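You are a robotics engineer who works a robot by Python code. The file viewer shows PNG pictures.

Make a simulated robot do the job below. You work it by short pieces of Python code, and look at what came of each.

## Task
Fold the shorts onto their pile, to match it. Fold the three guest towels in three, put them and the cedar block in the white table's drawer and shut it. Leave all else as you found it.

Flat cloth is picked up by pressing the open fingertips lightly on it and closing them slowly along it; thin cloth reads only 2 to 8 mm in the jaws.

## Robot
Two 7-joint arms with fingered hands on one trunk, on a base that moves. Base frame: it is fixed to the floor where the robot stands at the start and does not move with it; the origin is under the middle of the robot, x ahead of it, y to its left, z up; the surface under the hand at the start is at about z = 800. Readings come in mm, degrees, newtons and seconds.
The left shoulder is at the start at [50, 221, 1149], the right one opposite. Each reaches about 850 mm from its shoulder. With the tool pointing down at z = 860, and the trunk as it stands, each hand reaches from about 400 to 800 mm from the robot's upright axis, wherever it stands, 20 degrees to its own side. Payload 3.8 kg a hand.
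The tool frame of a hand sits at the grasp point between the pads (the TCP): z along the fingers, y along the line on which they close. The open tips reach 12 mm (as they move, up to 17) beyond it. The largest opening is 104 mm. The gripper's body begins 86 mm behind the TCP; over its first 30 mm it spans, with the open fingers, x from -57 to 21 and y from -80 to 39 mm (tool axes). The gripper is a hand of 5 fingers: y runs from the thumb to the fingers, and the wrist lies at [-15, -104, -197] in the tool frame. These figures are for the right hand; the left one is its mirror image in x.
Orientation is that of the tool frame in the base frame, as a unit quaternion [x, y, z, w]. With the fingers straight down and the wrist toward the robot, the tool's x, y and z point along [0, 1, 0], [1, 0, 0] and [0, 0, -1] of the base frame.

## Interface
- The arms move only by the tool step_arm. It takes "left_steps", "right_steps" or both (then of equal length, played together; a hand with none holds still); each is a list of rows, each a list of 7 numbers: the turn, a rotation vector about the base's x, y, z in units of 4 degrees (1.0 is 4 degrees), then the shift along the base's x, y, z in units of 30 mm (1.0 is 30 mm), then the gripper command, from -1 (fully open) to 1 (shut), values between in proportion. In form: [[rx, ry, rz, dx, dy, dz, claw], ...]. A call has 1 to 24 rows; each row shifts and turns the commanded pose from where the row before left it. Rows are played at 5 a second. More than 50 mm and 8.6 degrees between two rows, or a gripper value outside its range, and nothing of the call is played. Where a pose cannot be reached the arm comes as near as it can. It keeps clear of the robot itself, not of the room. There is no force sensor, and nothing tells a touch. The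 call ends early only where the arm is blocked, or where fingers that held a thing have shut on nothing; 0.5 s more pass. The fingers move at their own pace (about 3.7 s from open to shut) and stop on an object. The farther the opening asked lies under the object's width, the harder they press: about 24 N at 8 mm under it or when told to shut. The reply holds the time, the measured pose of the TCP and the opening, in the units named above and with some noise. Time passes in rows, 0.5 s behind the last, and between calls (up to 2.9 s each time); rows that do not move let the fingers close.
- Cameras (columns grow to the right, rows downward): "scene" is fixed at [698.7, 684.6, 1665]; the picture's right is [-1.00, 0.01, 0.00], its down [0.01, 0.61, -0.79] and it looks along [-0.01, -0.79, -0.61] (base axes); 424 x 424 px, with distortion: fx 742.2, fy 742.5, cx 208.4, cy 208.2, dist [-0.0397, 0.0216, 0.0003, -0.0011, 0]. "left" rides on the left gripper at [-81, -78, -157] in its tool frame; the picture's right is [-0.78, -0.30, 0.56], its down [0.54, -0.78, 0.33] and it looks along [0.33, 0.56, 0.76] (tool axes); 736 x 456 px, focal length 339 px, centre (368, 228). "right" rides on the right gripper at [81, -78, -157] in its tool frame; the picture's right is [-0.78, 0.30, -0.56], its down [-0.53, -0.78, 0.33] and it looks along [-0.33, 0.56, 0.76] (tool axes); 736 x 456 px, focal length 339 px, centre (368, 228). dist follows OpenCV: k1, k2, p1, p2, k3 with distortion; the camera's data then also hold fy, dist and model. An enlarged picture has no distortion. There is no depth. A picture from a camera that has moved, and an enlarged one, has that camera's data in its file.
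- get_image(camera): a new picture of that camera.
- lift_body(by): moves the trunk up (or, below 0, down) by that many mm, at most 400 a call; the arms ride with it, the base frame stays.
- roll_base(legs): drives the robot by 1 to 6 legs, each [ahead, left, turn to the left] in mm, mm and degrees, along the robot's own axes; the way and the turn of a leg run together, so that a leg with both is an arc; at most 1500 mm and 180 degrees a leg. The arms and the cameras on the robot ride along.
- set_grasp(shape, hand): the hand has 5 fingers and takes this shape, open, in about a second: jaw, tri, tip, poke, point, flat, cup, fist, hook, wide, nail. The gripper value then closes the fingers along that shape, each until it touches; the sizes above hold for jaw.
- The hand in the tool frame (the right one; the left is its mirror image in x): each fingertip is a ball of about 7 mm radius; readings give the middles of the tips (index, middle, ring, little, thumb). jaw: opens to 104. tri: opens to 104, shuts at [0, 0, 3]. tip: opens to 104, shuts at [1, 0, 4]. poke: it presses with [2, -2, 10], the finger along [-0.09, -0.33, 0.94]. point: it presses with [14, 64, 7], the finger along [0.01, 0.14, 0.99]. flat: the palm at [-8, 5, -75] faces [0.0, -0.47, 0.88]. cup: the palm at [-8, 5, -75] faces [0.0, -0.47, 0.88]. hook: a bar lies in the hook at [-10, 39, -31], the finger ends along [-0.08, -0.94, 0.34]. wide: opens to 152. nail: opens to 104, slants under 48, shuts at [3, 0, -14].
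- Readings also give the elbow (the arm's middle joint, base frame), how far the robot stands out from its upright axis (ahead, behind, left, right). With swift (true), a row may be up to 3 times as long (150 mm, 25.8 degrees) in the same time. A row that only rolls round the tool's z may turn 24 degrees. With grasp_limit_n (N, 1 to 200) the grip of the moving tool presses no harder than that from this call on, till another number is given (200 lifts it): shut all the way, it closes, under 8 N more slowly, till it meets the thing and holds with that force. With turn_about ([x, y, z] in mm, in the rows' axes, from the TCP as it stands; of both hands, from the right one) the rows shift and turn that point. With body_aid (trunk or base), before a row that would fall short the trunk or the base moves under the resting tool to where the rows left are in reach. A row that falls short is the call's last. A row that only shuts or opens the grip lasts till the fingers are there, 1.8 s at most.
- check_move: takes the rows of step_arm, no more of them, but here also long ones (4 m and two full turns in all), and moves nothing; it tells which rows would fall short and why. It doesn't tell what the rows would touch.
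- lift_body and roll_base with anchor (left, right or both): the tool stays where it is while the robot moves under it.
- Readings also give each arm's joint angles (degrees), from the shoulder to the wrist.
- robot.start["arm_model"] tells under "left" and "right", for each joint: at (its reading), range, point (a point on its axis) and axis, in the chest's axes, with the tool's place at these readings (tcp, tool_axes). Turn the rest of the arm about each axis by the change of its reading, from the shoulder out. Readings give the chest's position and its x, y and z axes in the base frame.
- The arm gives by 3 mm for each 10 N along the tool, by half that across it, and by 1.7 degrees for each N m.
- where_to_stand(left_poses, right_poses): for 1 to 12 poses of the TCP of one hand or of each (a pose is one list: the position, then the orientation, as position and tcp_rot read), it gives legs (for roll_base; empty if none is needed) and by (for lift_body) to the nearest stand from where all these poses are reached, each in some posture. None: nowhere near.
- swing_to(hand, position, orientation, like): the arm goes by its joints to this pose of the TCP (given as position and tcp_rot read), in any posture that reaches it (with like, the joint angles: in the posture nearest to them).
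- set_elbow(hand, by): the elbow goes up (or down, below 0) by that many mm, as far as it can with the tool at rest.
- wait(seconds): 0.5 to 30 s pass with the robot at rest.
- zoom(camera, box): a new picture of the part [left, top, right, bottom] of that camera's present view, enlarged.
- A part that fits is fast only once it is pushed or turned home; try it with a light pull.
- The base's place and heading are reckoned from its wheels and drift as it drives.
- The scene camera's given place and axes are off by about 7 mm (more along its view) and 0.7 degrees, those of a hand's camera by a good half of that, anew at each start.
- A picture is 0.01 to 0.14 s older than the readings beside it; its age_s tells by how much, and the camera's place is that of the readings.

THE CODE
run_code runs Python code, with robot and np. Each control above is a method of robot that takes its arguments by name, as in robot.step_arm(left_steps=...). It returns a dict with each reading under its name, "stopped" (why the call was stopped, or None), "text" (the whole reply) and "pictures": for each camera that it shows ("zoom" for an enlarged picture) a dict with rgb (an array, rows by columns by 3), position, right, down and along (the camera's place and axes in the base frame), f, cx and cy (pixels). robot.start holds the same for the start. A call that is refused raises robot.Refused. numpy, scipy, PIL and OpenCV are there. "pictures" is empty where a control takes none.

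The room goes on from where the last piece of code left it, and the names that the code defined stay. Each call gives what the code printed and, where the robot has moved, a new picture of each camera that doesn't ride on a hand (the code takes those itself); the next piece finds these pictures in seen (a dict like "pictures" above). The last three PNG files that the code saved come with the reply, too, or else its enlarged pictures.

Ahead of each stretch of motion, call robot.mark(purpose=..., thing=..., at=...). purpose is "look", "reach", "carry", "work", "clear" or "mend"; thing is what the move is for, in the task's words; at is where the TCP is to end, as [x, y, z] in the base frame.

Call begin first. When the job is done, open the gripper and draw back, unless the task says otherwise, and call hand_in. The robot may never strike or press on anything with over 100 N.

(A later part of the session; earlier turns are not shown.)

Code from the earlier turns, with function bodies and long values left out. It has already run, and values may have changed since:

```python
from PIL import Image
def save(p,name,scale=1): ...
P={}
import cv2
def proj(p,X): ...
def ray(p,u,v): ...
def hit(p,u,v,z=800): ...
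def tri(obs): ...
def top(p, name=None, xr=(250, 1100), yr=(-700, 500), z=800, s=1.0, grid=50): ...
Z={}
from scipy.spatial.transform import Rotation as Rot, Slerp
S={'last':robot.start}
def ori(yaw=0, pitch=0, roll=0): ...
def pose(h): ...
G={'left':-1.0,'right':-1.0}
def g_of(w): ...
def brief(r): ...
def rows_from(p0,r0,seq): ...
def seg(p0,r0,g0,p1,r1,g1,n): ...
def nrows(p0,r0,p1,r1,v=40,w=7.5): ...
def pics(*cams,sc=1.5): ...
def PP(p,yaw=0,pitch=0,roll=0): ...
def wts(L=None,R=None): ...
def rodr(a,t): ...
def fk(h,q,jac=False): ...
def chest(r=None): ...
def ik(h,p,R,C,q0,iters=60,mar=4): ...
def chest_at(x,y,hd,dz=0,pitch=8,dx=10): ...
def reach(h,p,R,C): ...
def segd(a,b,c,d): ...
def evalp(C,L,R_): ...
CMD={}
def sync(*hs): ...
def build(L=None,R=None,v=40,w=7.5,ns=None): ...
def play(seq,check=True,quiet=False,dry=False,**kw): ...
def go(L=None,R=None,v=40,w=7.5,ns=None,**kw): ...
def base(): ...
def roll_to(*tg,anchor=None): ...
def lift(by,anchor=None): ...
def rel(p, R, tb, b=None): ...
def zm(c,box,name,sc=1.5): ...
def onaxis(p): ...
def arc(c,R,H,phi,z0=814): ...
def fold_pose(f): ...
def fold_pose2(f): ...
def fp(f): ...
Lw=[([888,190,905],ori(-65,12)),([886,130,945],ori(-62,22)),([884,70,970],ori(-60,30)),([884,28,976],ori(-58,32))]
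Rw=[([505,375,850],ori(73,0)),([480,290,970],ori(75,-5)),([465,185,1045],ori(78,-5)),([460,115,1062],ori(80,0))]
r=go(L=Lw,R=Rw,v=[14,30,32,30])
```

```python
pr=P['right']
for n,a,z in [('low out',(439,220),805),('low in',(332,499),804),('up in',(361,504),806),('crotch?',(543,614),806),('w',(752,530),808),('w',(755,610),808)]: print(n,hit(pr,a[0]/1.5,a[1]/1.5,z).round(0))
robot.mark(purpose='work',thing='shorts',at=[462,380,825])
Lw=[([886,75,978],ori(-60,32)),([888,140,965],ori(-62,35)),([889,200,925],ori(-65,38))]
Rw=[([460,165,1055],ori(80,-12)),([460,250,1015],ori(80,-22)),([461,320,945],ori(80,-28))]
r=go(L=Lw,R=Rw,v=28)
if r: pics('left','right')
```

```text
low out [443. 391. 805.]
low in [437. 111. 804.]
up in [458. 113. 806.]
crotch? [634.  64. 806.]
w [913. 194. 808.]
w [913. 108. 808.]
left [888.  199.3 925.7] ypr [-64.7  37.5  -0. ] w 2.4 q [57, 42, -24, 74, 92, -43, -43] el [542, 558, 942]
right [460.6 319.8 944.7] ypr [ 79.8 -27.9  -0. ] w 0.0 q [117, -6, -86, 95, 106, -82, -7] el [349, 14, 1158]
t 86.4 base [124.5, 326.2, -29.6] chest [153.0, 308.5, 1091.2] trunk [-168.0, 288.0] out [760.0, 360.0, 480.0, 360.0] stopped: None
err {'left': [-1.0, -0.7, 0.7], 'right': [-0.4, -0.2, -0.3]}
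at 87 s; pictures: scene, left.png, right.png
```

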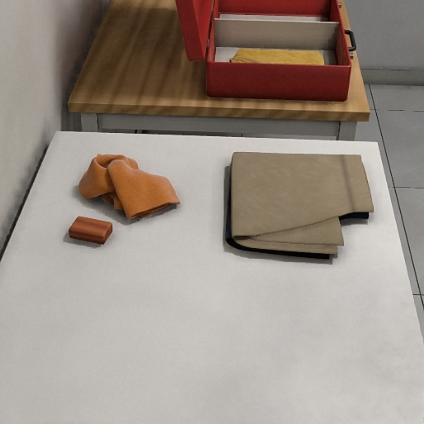

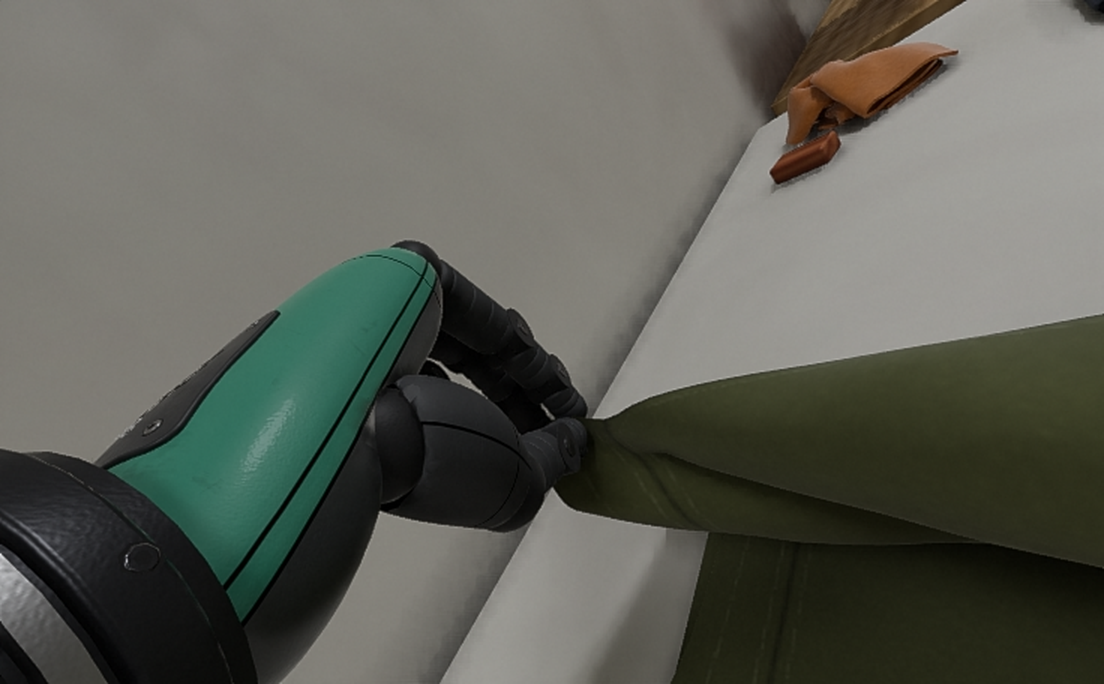

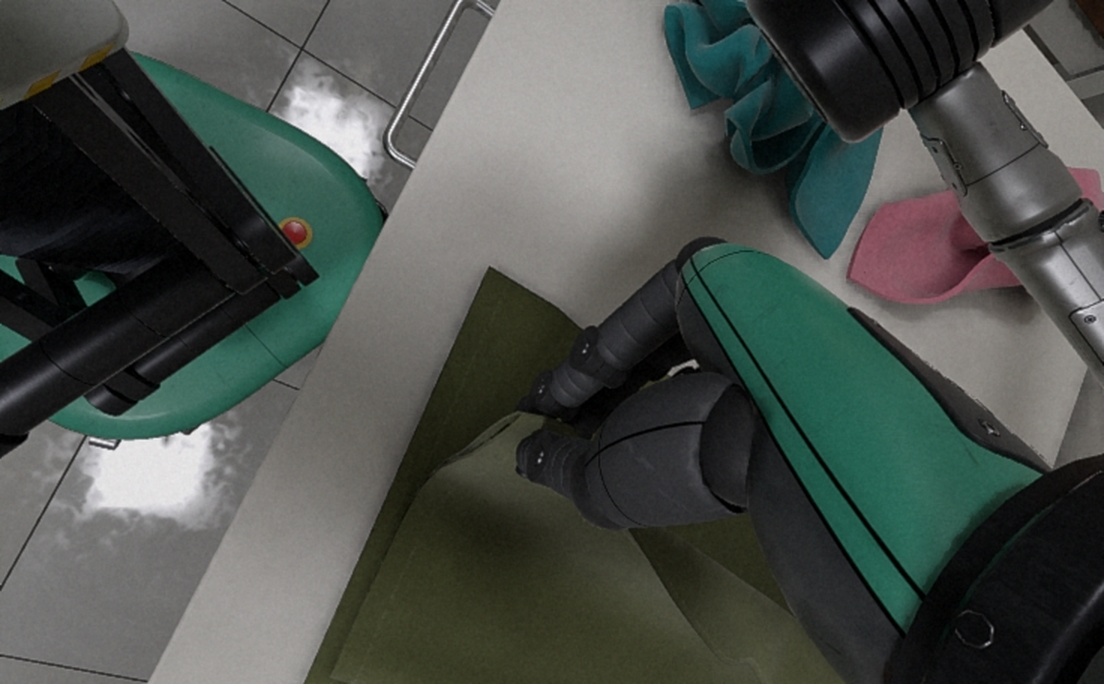

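```python
zm('right',[330,250,620,456],'zr'); zm('left',[360,170,736,420],'zl')
print(P['right']['position'],P['left']['position'])
```

```text
[ 380.9  339.2 1120.4] [ 747.8  307.3 1002.1]
at 87 s; pictures: zr.png, zl.png
```

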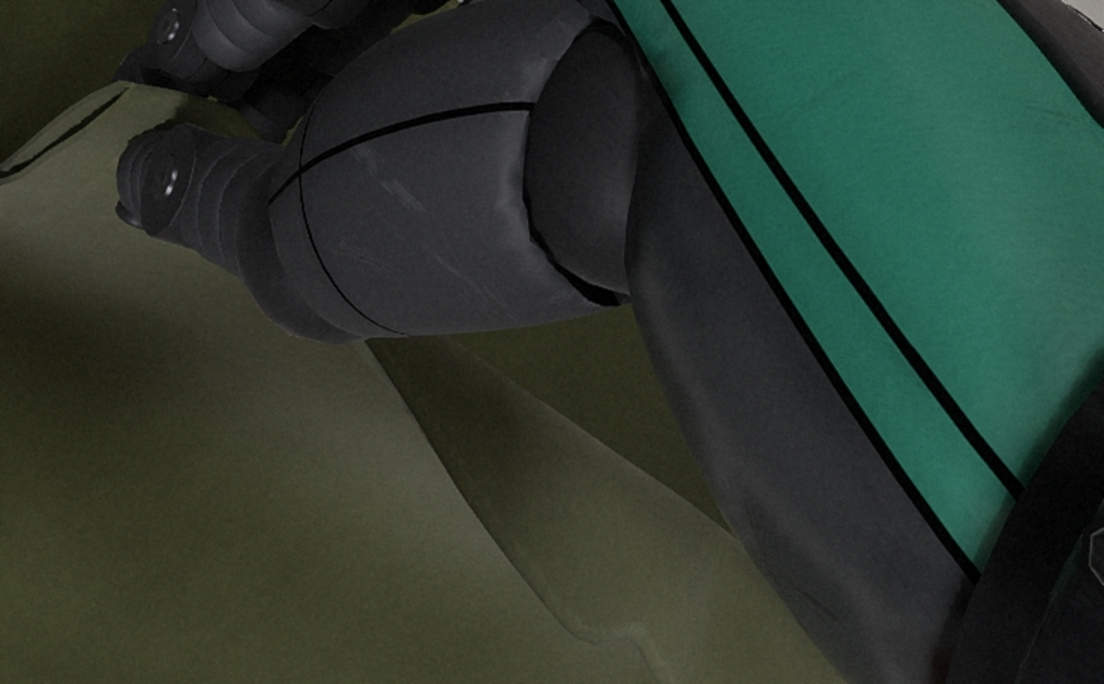

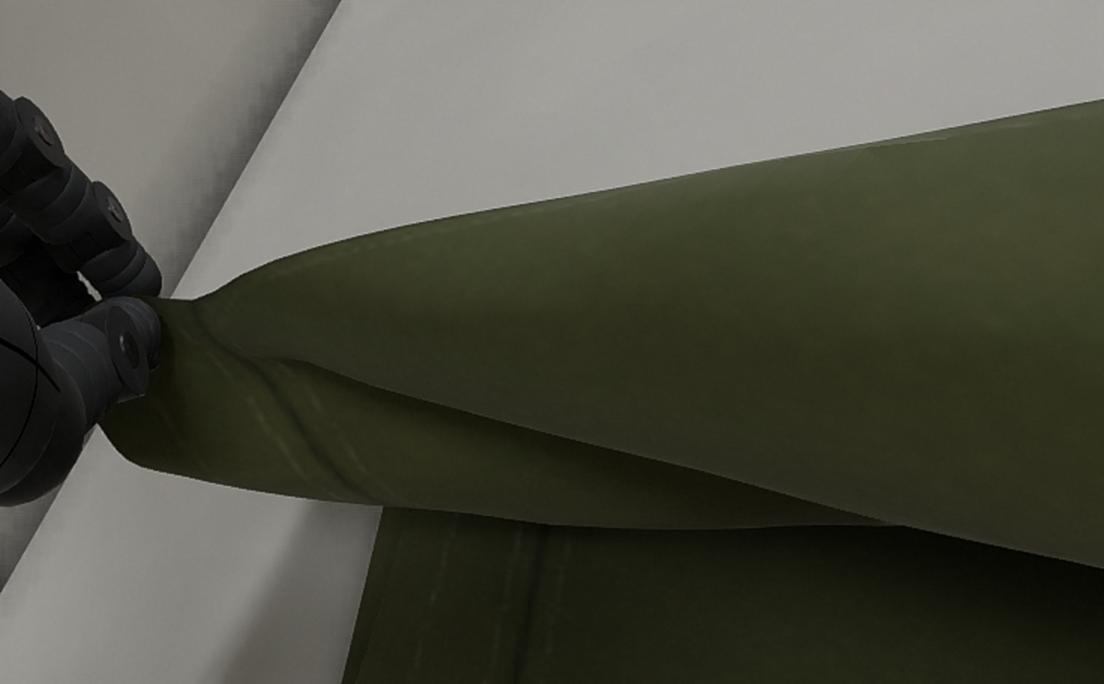

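```python
Lw=[([890,235,880],ori(-65,38)),([892,252,840],ori(-65,36))]
Rw=[([461,357,885],ori(78,-28)),([461,374,835],ori(75,-25))]
r=go(L=Lw,R=Rw,v=22)
if r:
    pics('left','right')
    top(P['left'],'t2.png',xr=(600,1000),yr=(0,400),s=2,z=810)
```

```text
left [891.1 252.1 840.5] ypr [-65.2  35.8   0. ] w 2.4 q [48, 42, -17, 68, 101, -45, -60] el [520, 572, 917]
right [460.3 374.8 834.7] ypr [ 75.1 -24.9   0.1] w 0.0 q [101, -14, -93, 92, 88, -75, 2] el [367, 48, 1074]
t 89.2 base [124.5, 326.3, -29.6] chest [152.6, 309.2, 1091.7] trunk [-168.0, 288.0] out [740.0, 360.0, 510.0, 360.0] stopped: None
err {'left': [-0.9, 0.1, 0.5], 'right': [-0.7, 0.8, -0.3]}
at 90 s; pictures: scene, left.png, right.png, t2.png
```

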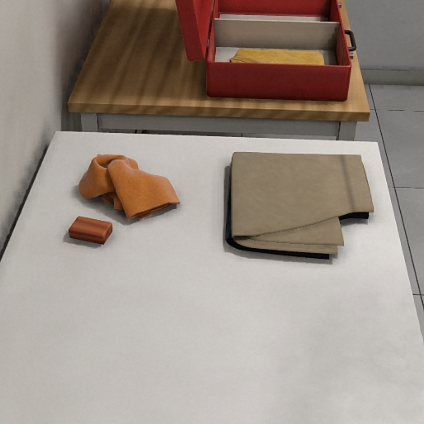

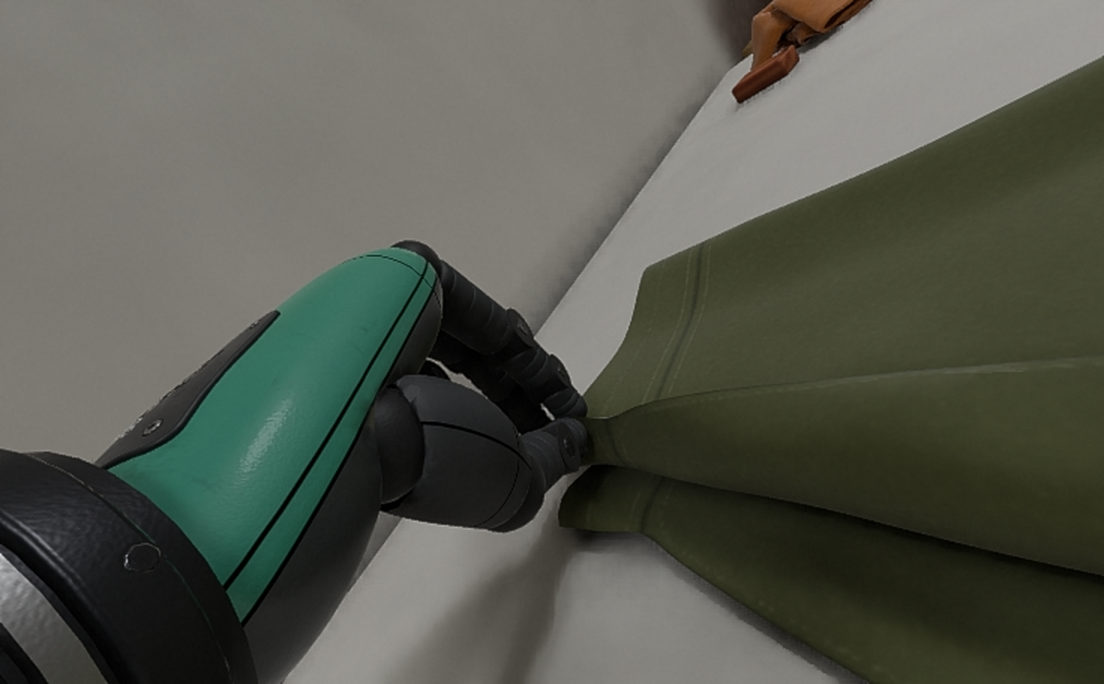

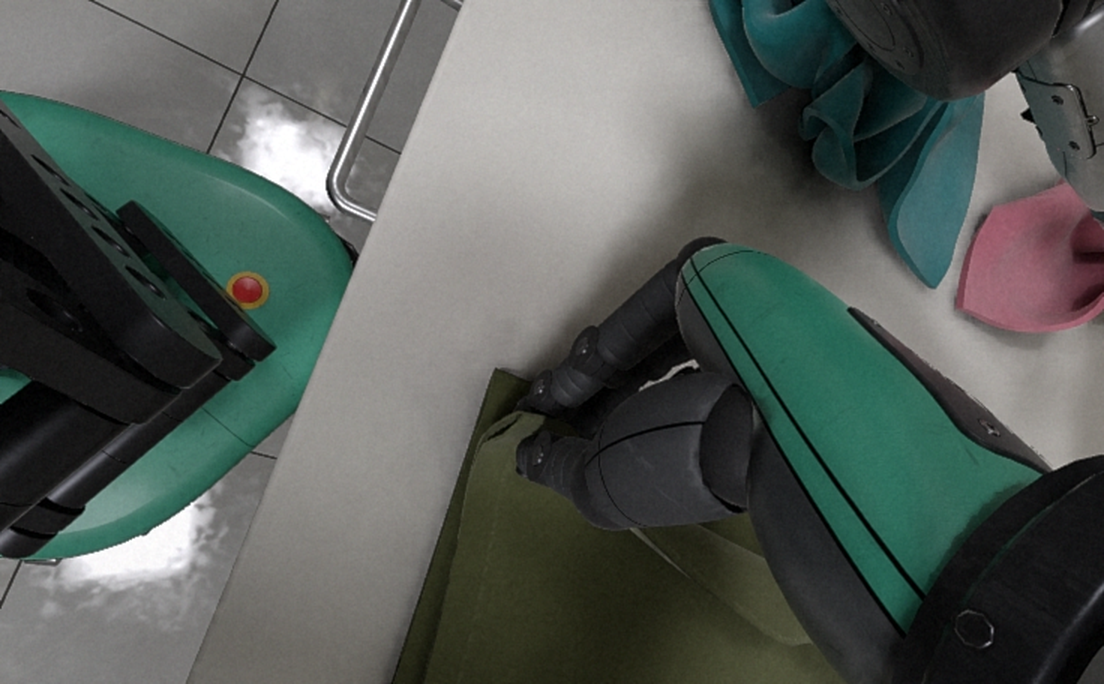

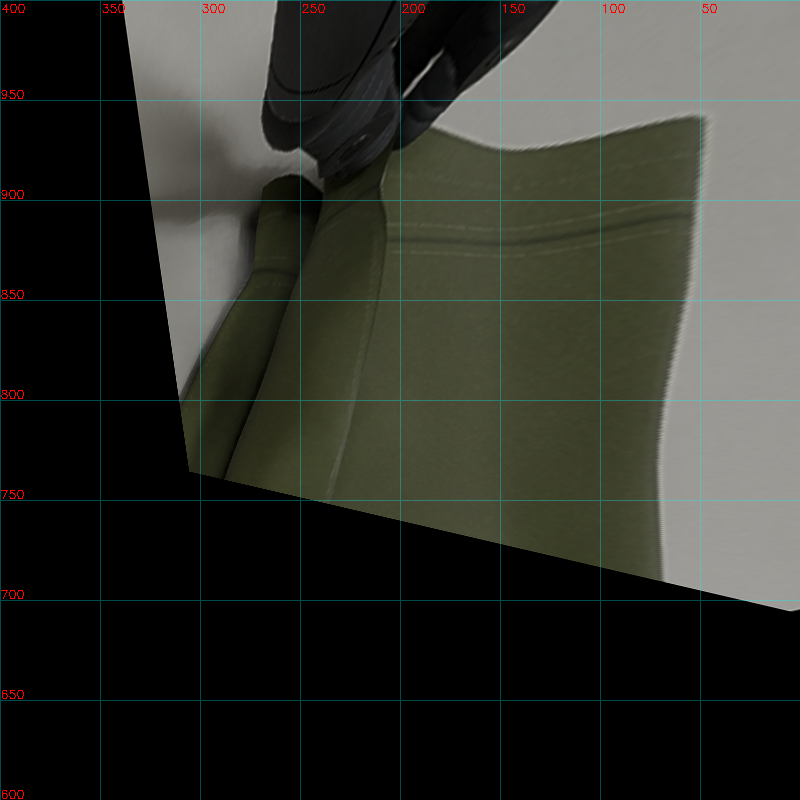

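```python
pr=P['right']
for a in [(790,645),(690,575)]: print(hit(pr,a[0]/1.5,a[1]/1.5,815).round(0),hit(pr,a[0]/1.5,a[1]/1.5,830).round(0))
robot.mark(purpose='work',thing='shorts',at=[655,362,838])
Lw=[([888,262,829],ori(-65,22))]
Rw=[([459,381,823],ori(75,-22)),([459,384,827],None,g_of(30)),([461,400,835],None,g_of(36)),([480,395,880],None,g_of(45)),([630,238,872],ori(62,-15)),([640,234,830],),([648,300,830],),([655,362,838],)]
r=go(L=Lw,R=Rw,v=[12,10,10,25,40,20,18,18],ns=[0,3,2,0,0,0,0,0])
if r: pics('left','right')
```

```text
[637. 299. 815.] [617. 306. 830.]
[560. 326. 815.] [547. 331. 830.]
CHECK 13 ['right hand would fall short: row 12, 13 (row 12: joint 2 at its end (1 is at the shoulder); short by 11.0 mm and 0.0 degrees; no clear posture reaches the last pose from here; it does with the base 100.0 mm ahead and 0.0 to the left; it does with the tool turned by [13.0, -7.0, 0.0] degrees about the base axes; with body_aid the robot looks for a place from which the rows are in reach)']
at 94 s; pictures: scene
```

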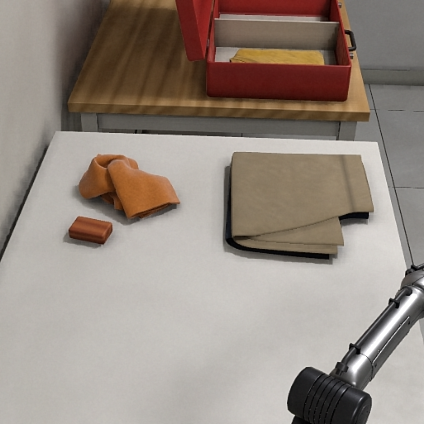

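```python
brief(S['last']); pics('left','right')
top(P['right'],'t1.png',xr=(400,950),yr=(0,450),s=1.6,z=815)
```

```text
left [887.5 262.5 830.2] ypr [-64.8  21.6   0. ] w 2.4 q [56, 45, -28, 68, 89, -51, -44] el [538, 573, 945]
right [579.5 290.6 874.7] ypr [ 66.2 -17.2  -0.4] w 45.0 q [100, -5, -85, 78, 90, -75, -14] el [355, 3, 1071]
t 93.6 base [124.5, 326.3, -29.6] chest [152.6, 309.6, 1091.6] trunk [-168.0, 288.0] out [740.0, 360.0, 490.0, 360.0] stopped: None
at 94 s; pictures: left.png, right.png, t1.png
```

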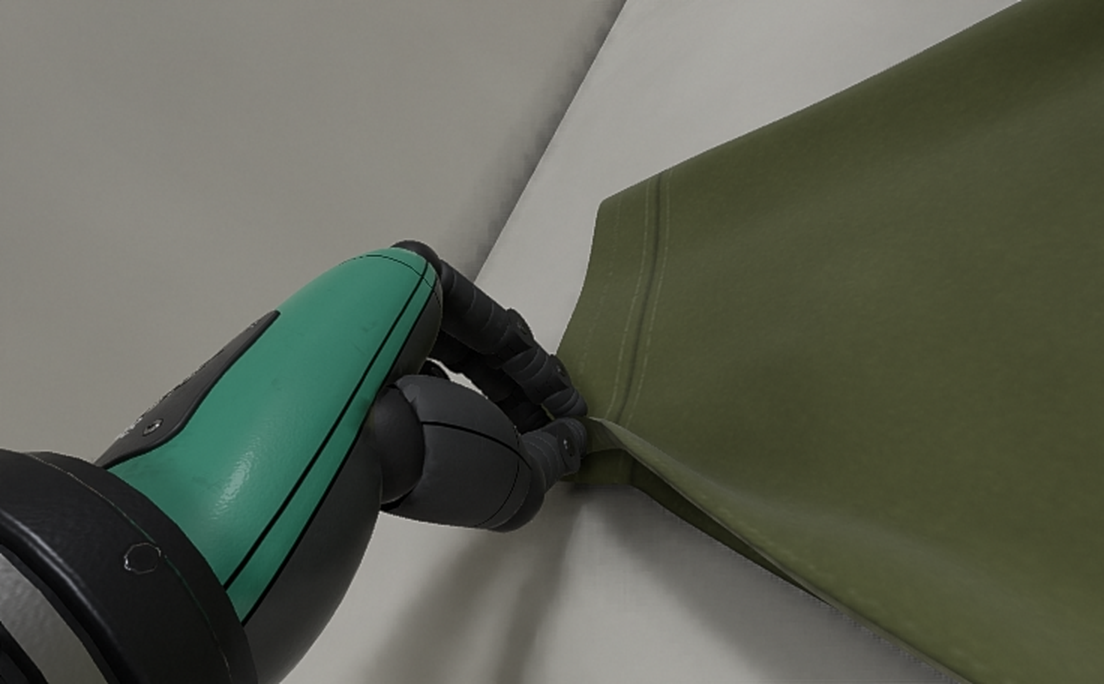

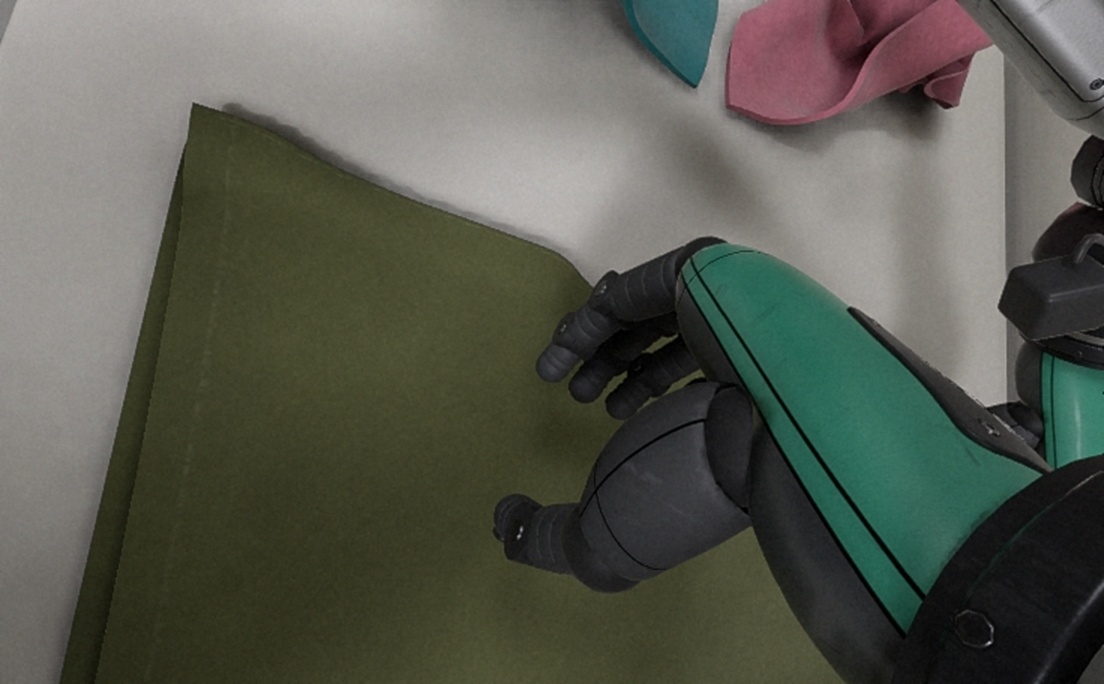

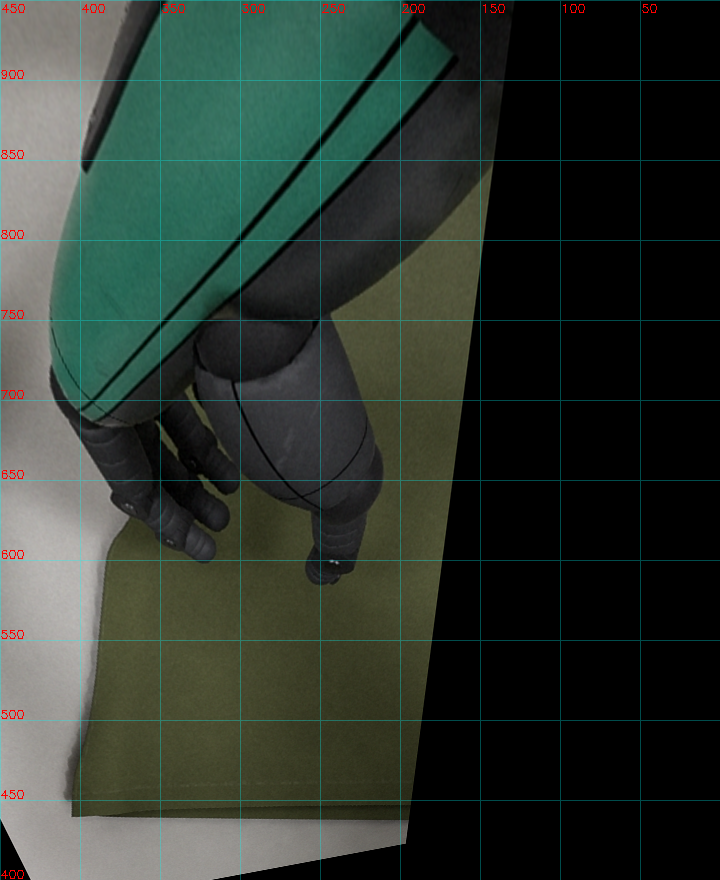

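```python
def play(seq,check=True,quiet=False,dry=False,**kw):
    n=len(next(iter(seq.values())))
    if check or dry:
        idx=np.unique(np.round(np.linspace(0,n-1,min(n,24))).astype(int))
        t=robot.check_move(**{h+'_steps':rows_from(*CMD[h],[s[i] for i in idx]) for h,s in seq.items()})['text']
        bad='fall short' in t
        if dry or bad: print('CHECK n=%d'%n,[l for l in t.split('\n') if 'fingertips' not in l])
        if dry: return not bad
        if bad: return None
    k=int(np.ceil(n/24)); sz=int(np.ceil(n/k)); r=None
    for a in range(0,n,sz):
        args={h+'_steps':rows_from(*CMD[h],s[a:a+sz]) for h,s in seq.items()}
        r=robot.step_arm(**args,**kw); S['last']=r
        for h,s in seq.items():
            e=s[min(a+sz,n)-1]; CMD[h]=(np.array(e[0]),e[1]); G[h]=e[2]
        if r['stopped']:
            print('STOPPED',r['stopped']); sync(*seq.keys()); break
    if not quiet:
        brief(r); print('err',{h:(pose(h)[0]-CMD[h][0]).round(1).tolist() for h in seq})
    return r
tb=(205,85,0)
Lp=rel([880,250,925],ori(-18),tb); Rp=rel([885,88,925],ori(27),tb); print(Lp[0],Rp[0])
robot.mark(purpose='clear',thing='shorts',at=[888,280,880])
r=go(L=[([888,266,823],ori(-65,12)),([888,270,824],None,g_of(28)),([888,284,832],None,g_of(34)),([885,284,890],None,g_of(45))],
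     R=[([585,270,900],),([600,200,925],ori(50,-8)),([630,130,925],ori(35,0)),([660,70,925],ori(20,0))],v=[12,30,30,30],ns=[0,3,0,0],quiet=True)
robot.mark(purpose='reach',thing='shorts',at=[893,250,814])
if r: r=go([Lp],[Rp])
if r and not r['stopped']:
    roll_to((122,110,-8),tb)
    pics('left','right')
    top(P['left'],'t2.png',xr=(600,1000),yr=(0,400),s=2,z=810)
```

```text
[792.9094854  136.35590342 925.        ] [717.23837766  -6.97198449 925.        ]
left [791.9 136.3 926.3] ypr [-47.7  -0.3   0.2] w 43.9 q [80, 33, -47, 81, 54, -79, 16] el [577, 486, 1002]
right [716.4  -6.2 925. ] ypr [-2.3 -0.1  0.1] w 45.0 q [105, 19, -87, 68, 76, -60, 26] el [294, -100, 1097]
t 98.1 base [124.4, 326.2, -29.6] chest [152.8, 308.7, 1091.6] trunk [-168.0, 288.0] out [750.0, 360.0, 440.0, 360.0] stopped: None
err {'left': [-1.0, -0.1, 1.3], 'right': [-0.8, 0.8, 0.0]}
left [872.9 249.1 925. ] ypr [-18.3  -0.3   0.1] w 43.9 q [80, 33, -47, 81, 54, -79, 15] el [513, 448, 1002]
right [877.5  87.2 923.8] ypr [26.7 -0.1 -0.1] w 45.0 q [105, 19, -87, 68, 75, -60, 26] el [555, -202, 1098]
t 101.2 base [197.7, 86.8, -0.1] chest [231.5, 84.8, 1091.4] trunk [-168.0, 288.0] out [750.0, 380.0, 440.0, 360.0] stopped: None
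at 101 s; pictures: scene, left.png, right.png, t2.png
```

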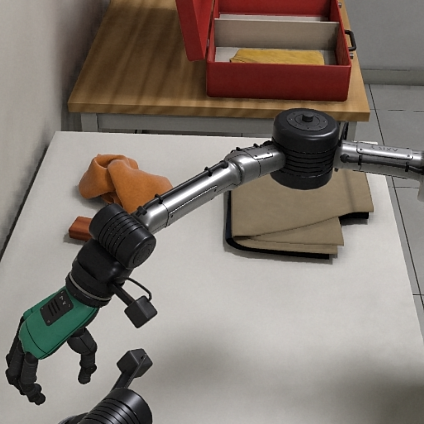

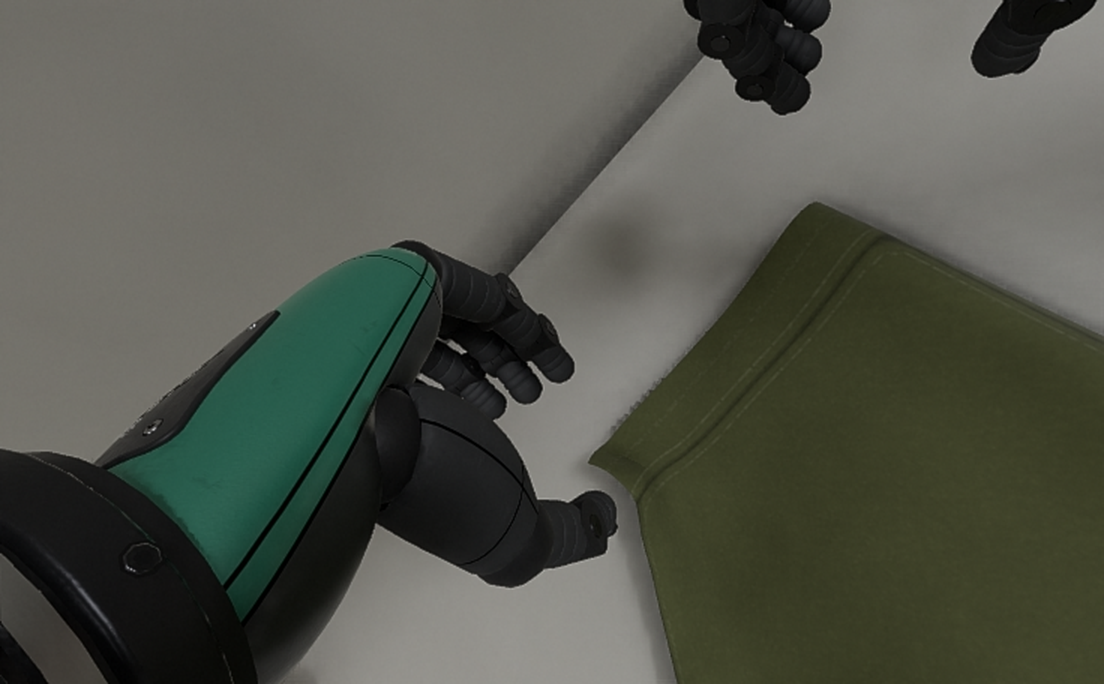

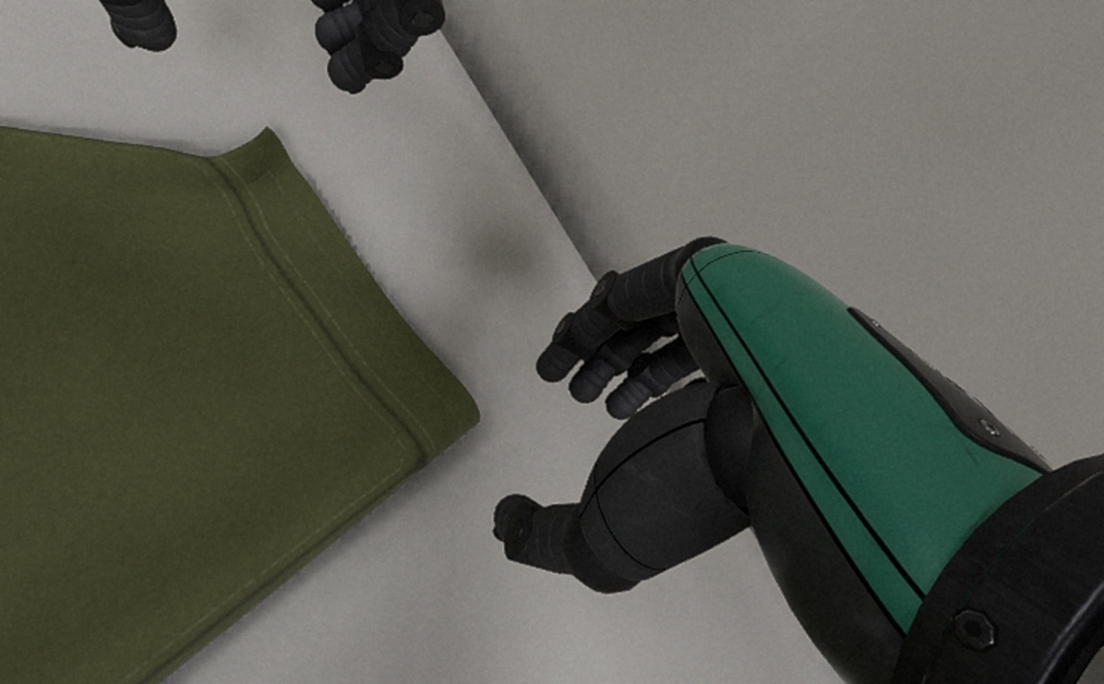

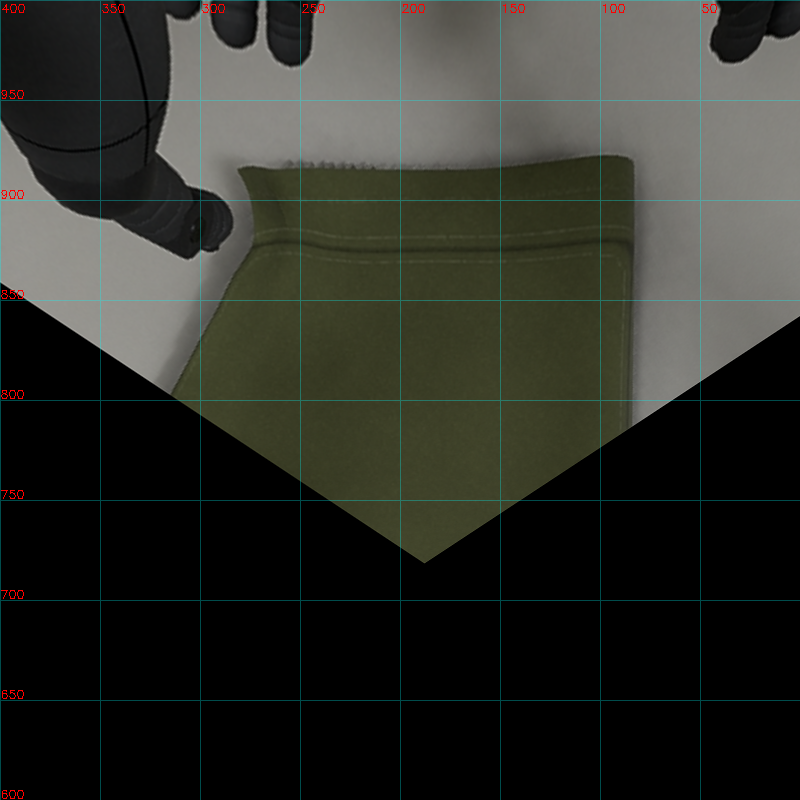

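```python
pl,pr=P['left'],P['right']
print(tri([(pl,588/1.5,461/1.5),(pr,268/1.5,127/1.5)]),tri([(pl,815/1.5,203/1.5),(pr,479/1.5,415/1.5)]),tri([(pl,637/1.5,498/1.5),(pr,208/1.5,157/1.5)]))
r=go([([897,247,840],ori(-28)),([897,247,822],)],[([900,108,840],ori(32)),([900,108,822],)],v=[28,10])
if r: zm('left',[260,170,520,400],'zl'); zm('right',[220,170,480,400],'zr')
```

```text
(array([881.24017891, 260.32542932, 874.97054212]), [np.float64(0.5409054872939036), np.float64(0.5409054872942233)]) (array([896.39067446, 102.37863063, 853.55503359]), [np.float64(0.7224982739596124), np.float64(0.7224982739595163)]) (array([853.49823353, 254.45408856, 871.89576963]), [np.float64(0.8398493711534707), np.float64(0.8398493711535927)])
left [896.3 247.3 823. ] ypr [-28.2   0.5   0.1] w 44.0 q [72, 30, -48, 69, 57, -65, -2] el [508, 431, 967]
right [899.4 107.9 822.3] ypr [31.9 -0.1 -0.1] w 45.1 q [94, 11, -87, 54, 74, -50, 14] el [559, -161, 1044]
t 102.9 base [197.6, 86.8, -0.1] chest [230.2, 84.8, 1091.8] trunk [-168.0, 288.0] out [770.0, 380.0, 430.0, 340.0] stopped: None
err {'left': [-0.7, 0.3, 1.0], 'right': [-0.6, -0.1, 0.3]}
at 103 s; pictures: scene, zl.png, zr.png
```

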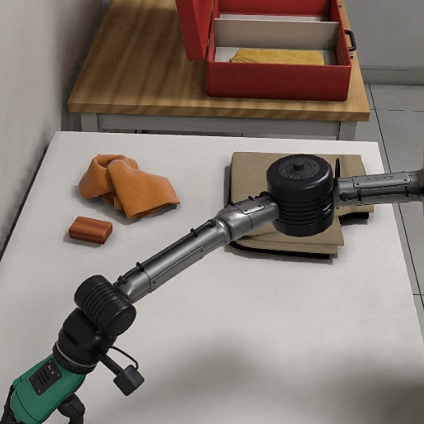

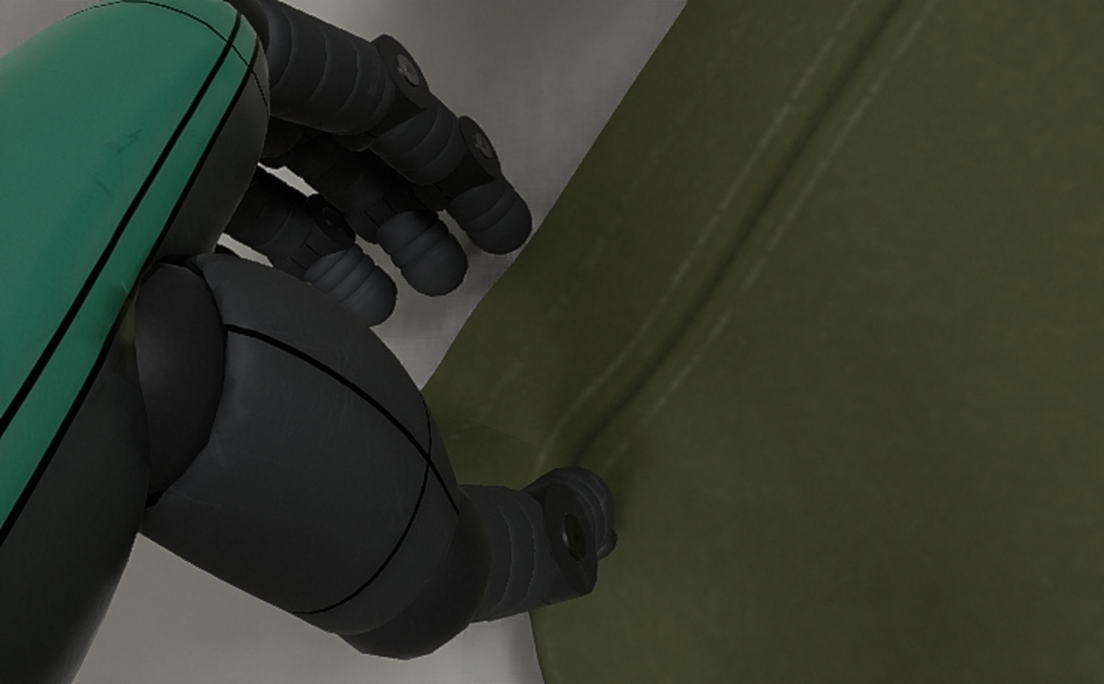

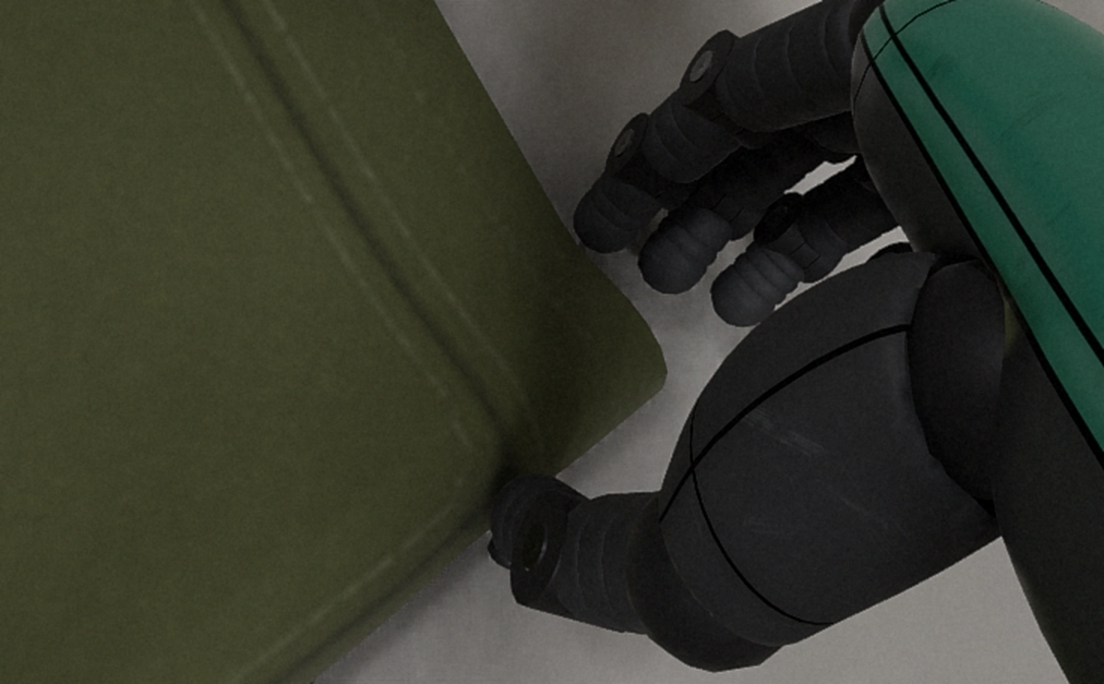

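```python
def tips(h,r=None):
    r=r or S['last']; R=Rot.from_quat(r[h+'_tcp_rot']); return R.apply(np.array(r[h+'_fingertips']))+np.array(r[h+'_position'])
def draw(p,pts,name,sc=1.5,rad=None):
    im=cv2.resize(np.asarray(p['rgb']).astype(np.uint8),None,fx=sc,fy=sc,interpolation=cv2.INTER_CUBIC)
    for X in pts:
        u,v=(proj(p,X)+0.5)*sc-0.5; d=(np.asarray(X)-p['position'])@p['along']
        cv2.circle(im,(int(round(u)),int(round(v))),int(rad*p['f']*sc/d) if rad else 4,(255,255,0),1)
    Image.fromarray(im).save(name)
draw(Z['zl'],tips('left'),'zl.png',rad=7); draw(Z['zr'],tips('right'),'zr.png',rad=7)
print(tips('left').round(0),tips('right').round(0))
for a in [(666,378),(550,478),(310,680),(440,5)]: print('R',hit(Z['zr'],a[0]/1.5,a[1]/1.5,812).round(0))
for a in [(685,2),(430,385),(532,615)]: print('L',hit(Z['zl'],a[0]/1.5,a[1]/1.5,812).round(0))
print(hit(pr,479/1.5,415/1.5,812).round(0),hit(pr,268/1.5,127/1.5,812).round(0),hit(pl,815/1.5,203/1.5,812).round(0),hit(pl,588/1.5,461/1.5,812).round(0))
```

```text
[[919. 228. 819.]
 [927. 243. 819.]
 [936. 258. 823.]
 [944. 269. 836.]
 [870. 262. 820.]] [[921. 129. 818.]
 [931. 114. 818.]
 [940. 100. 823.]
 [949.  88. 835.]
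 [873.  92. 819.]]
R [919.  94. 812.]
R [883.  93. 812.]
R [830.  93. 812.]
R [916. 185. 812.]
L [912. 168. 812.]
L [913. 262. 812.]
L [866. 279. 812.]
[920.  98. 812.] [914. 301. 812.] [918.  86. 812.] [915. 280. 812.]
at 103 s; pictures: zl.png, zr.png
```

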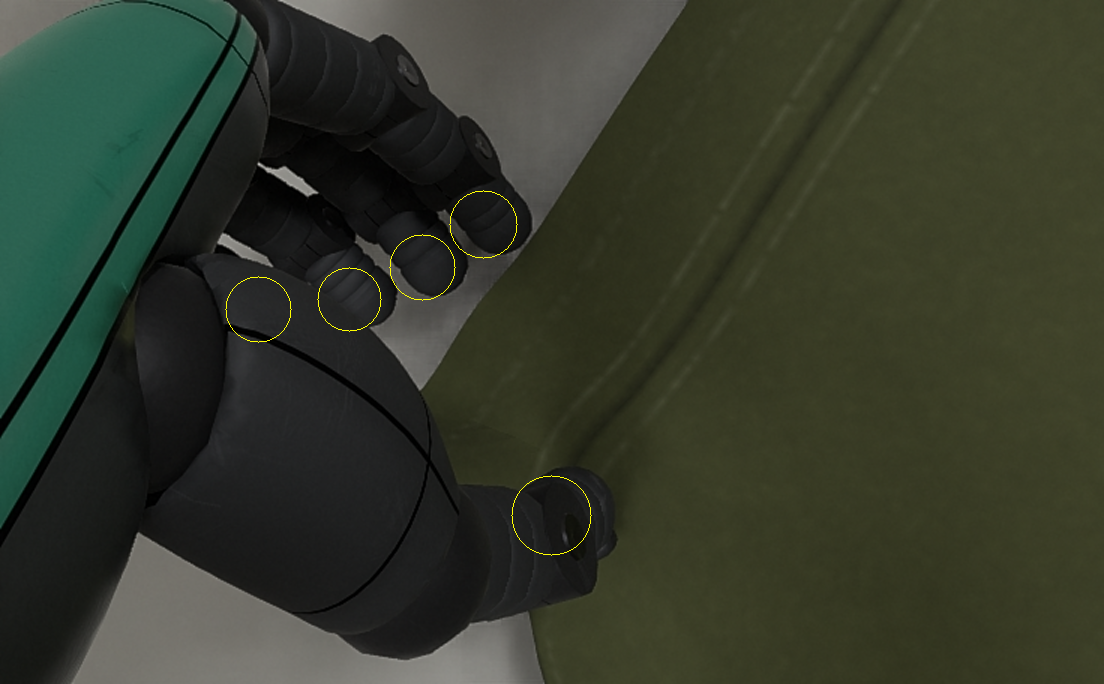

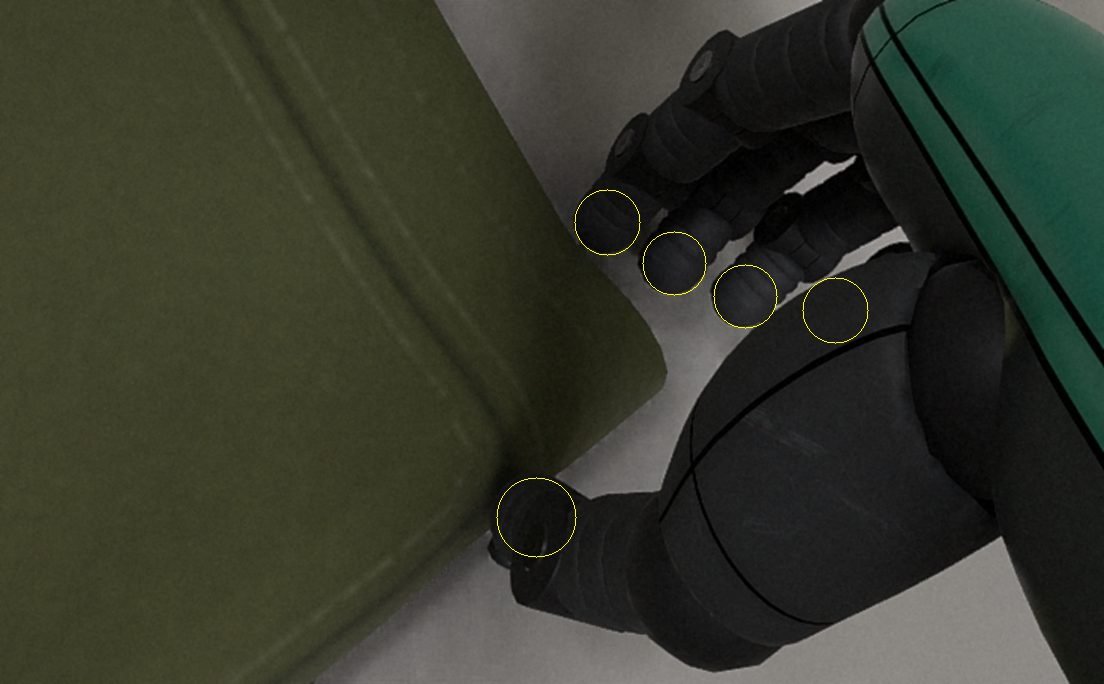

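```python
r=go([([897,249,824],ori(-29)),([897,249,824],),([897,249,812],)],[([901,112,829],),([901,121,827],),([901,121,812],)],v=[10,10,6])
if r:
    r=go([([889,253,811.5],None,1.0),(None,)],[([893,117,811.5],None,1.0),(None,)],ns=[10,1])
    print(r['left_fingertips'],r['right_fingertips'])
    zm('left',[260,170,520,400],'zl'); zm('right',[220,170,480,400],'zr')
```

```text
left [895.4 248.5 815.7] ypr [-29.1   0.4   0. ] w 44.2 q [72, 29, -48, 68, 58, -64, -4] el [507, 430, 965]
right [898.8 121.3 817. ] ypr [31.9 -0.2  0. ] w 46.4 q [95, 8, -89, 50, 75, -49, 14] el [560, -146, 1044]
t 104.4 base [197.6, 86.8, -0.1] chest [228.8, 84.3, 1092.0] trunk [-168.0, 288.0] out [770.0, 380.0, 420.0, 340.0] stopped: None
err {'left': [-1.6, -0.5, 3.7], 'right': [-2.2, 0.3, 5.0]}
left [888.2 252.3 814.9] ypr [-29.1   0.5  -0. ] w 9.1 q [70, 31, -48, 71, 58, -64, -3] el [501, 438, 961]
right [892.  117.7 815.7] ypr [31.8  0.3  0. ] w 7.9 q [95, 10, -89, 55, 74, -49, 17] el [559, -160, 1044]
t 109.4 base [197.7, 86.8, -0.1] chest [229.7, 84.5, 1091.7] trunk [-168.0, 288.0] out [750.0, 380.0, 430.0, 340.0] stopped: None
err {'left': [-0.8, -0.7, 3.4], 'right': [-1.0, 0.7, 4.2]}
[[-6.4, 14.5, 3.4], [10.2, 13.2, 4.1], [27.8, 8.7, 0.2], [43.2, 10.3, -12.4], [-2.3, -3.6, 0.1]] [[7.5, 13.4, 4.1], [-10.9, 9.6, 2.0], [-28.2, 7.0, 0.8], [-43.3, 8.7, -11.9], [2.0, -1.9, -1.4]]
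at 109 s; pictures: scene, zl.png, zr.png
```

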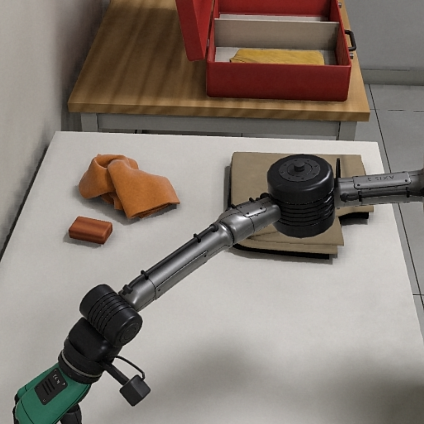

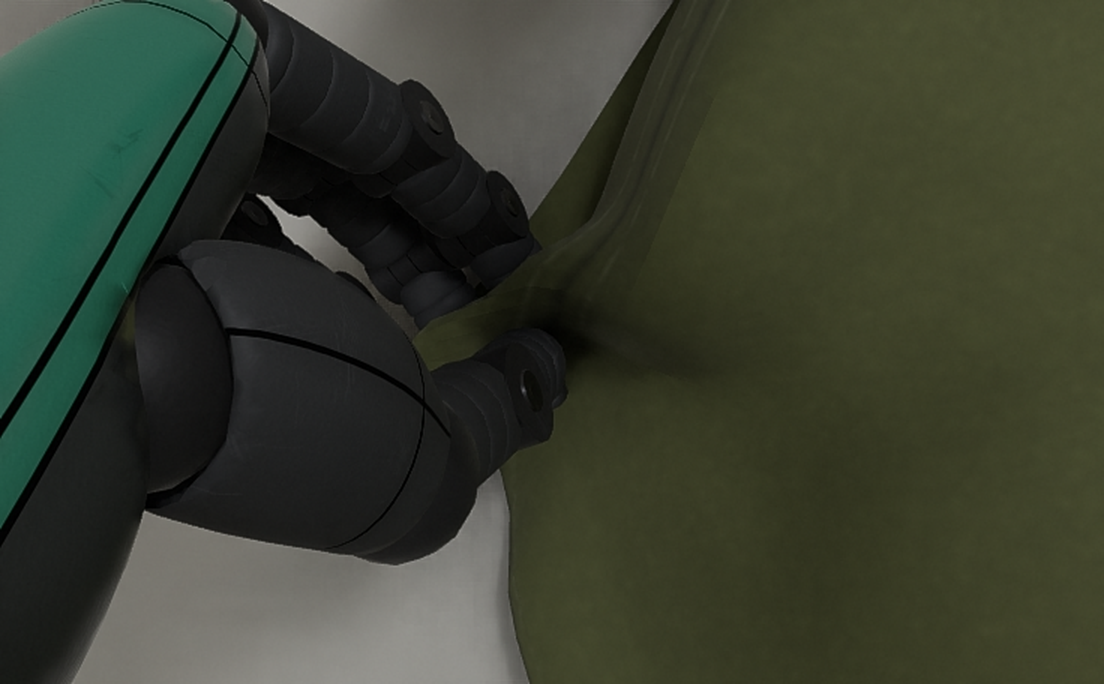

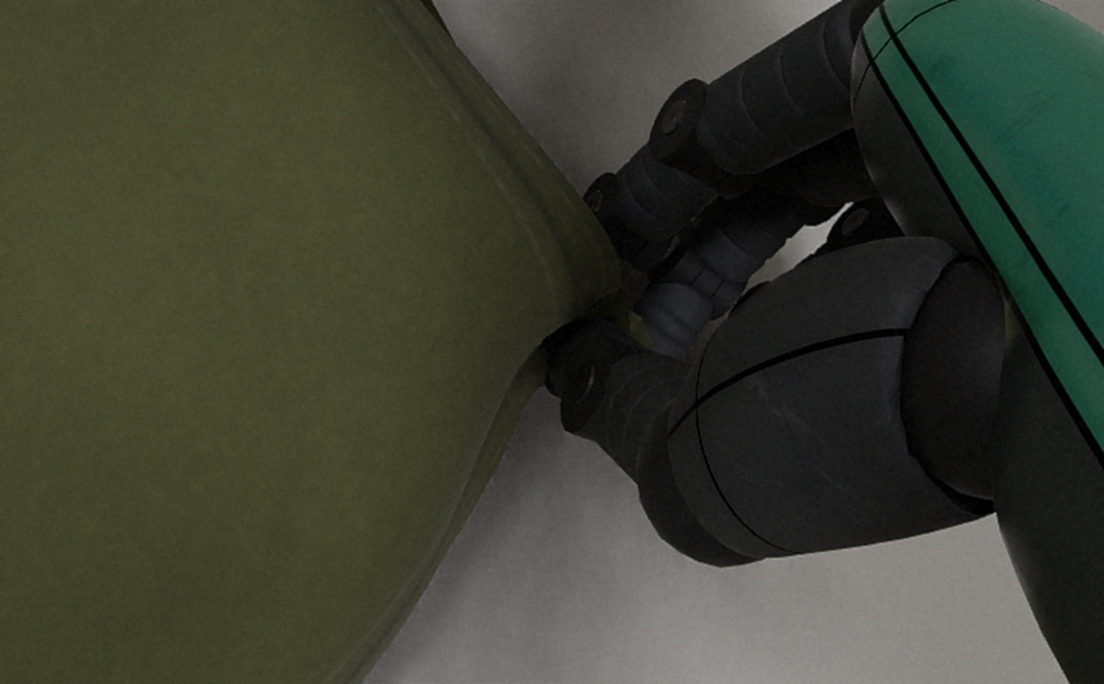

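```python
robot.mark(purpose='work',thing='shorts',at=[385,255,830])
r=go([([884,253,845],),([868,253,895],)],[([888,117,845],),([872,117,895],)],v=[14,22])
pics('left','right')
```

```text
left [866.8 252.8 895.9] ypr [-29.1   0.4   0. ] w 7.6 q [76, 35, -46, 80, 61, -74, 2] el [502, 457, 988]
right [870.1 117.2 896.1] ypr [31.8 -0.1 -0.1] w 4.0 q [102, 15, -88, 66, 76, -57, 22] el [559, -185, 1083]
t 111.1 base [197.6, 86.8, -0.1] chest [230.5, 84.7, 1091.1] trunk [-168.0, 288.0] out [730.0, 380.0, 450.0, 340.0] stopped: None
err {'left': [-1.2, -0.2, 0.9], 'right': [-1.9, 0.2, 1.1]}
at 112 s; pictures: scene, left.png, right.png
```

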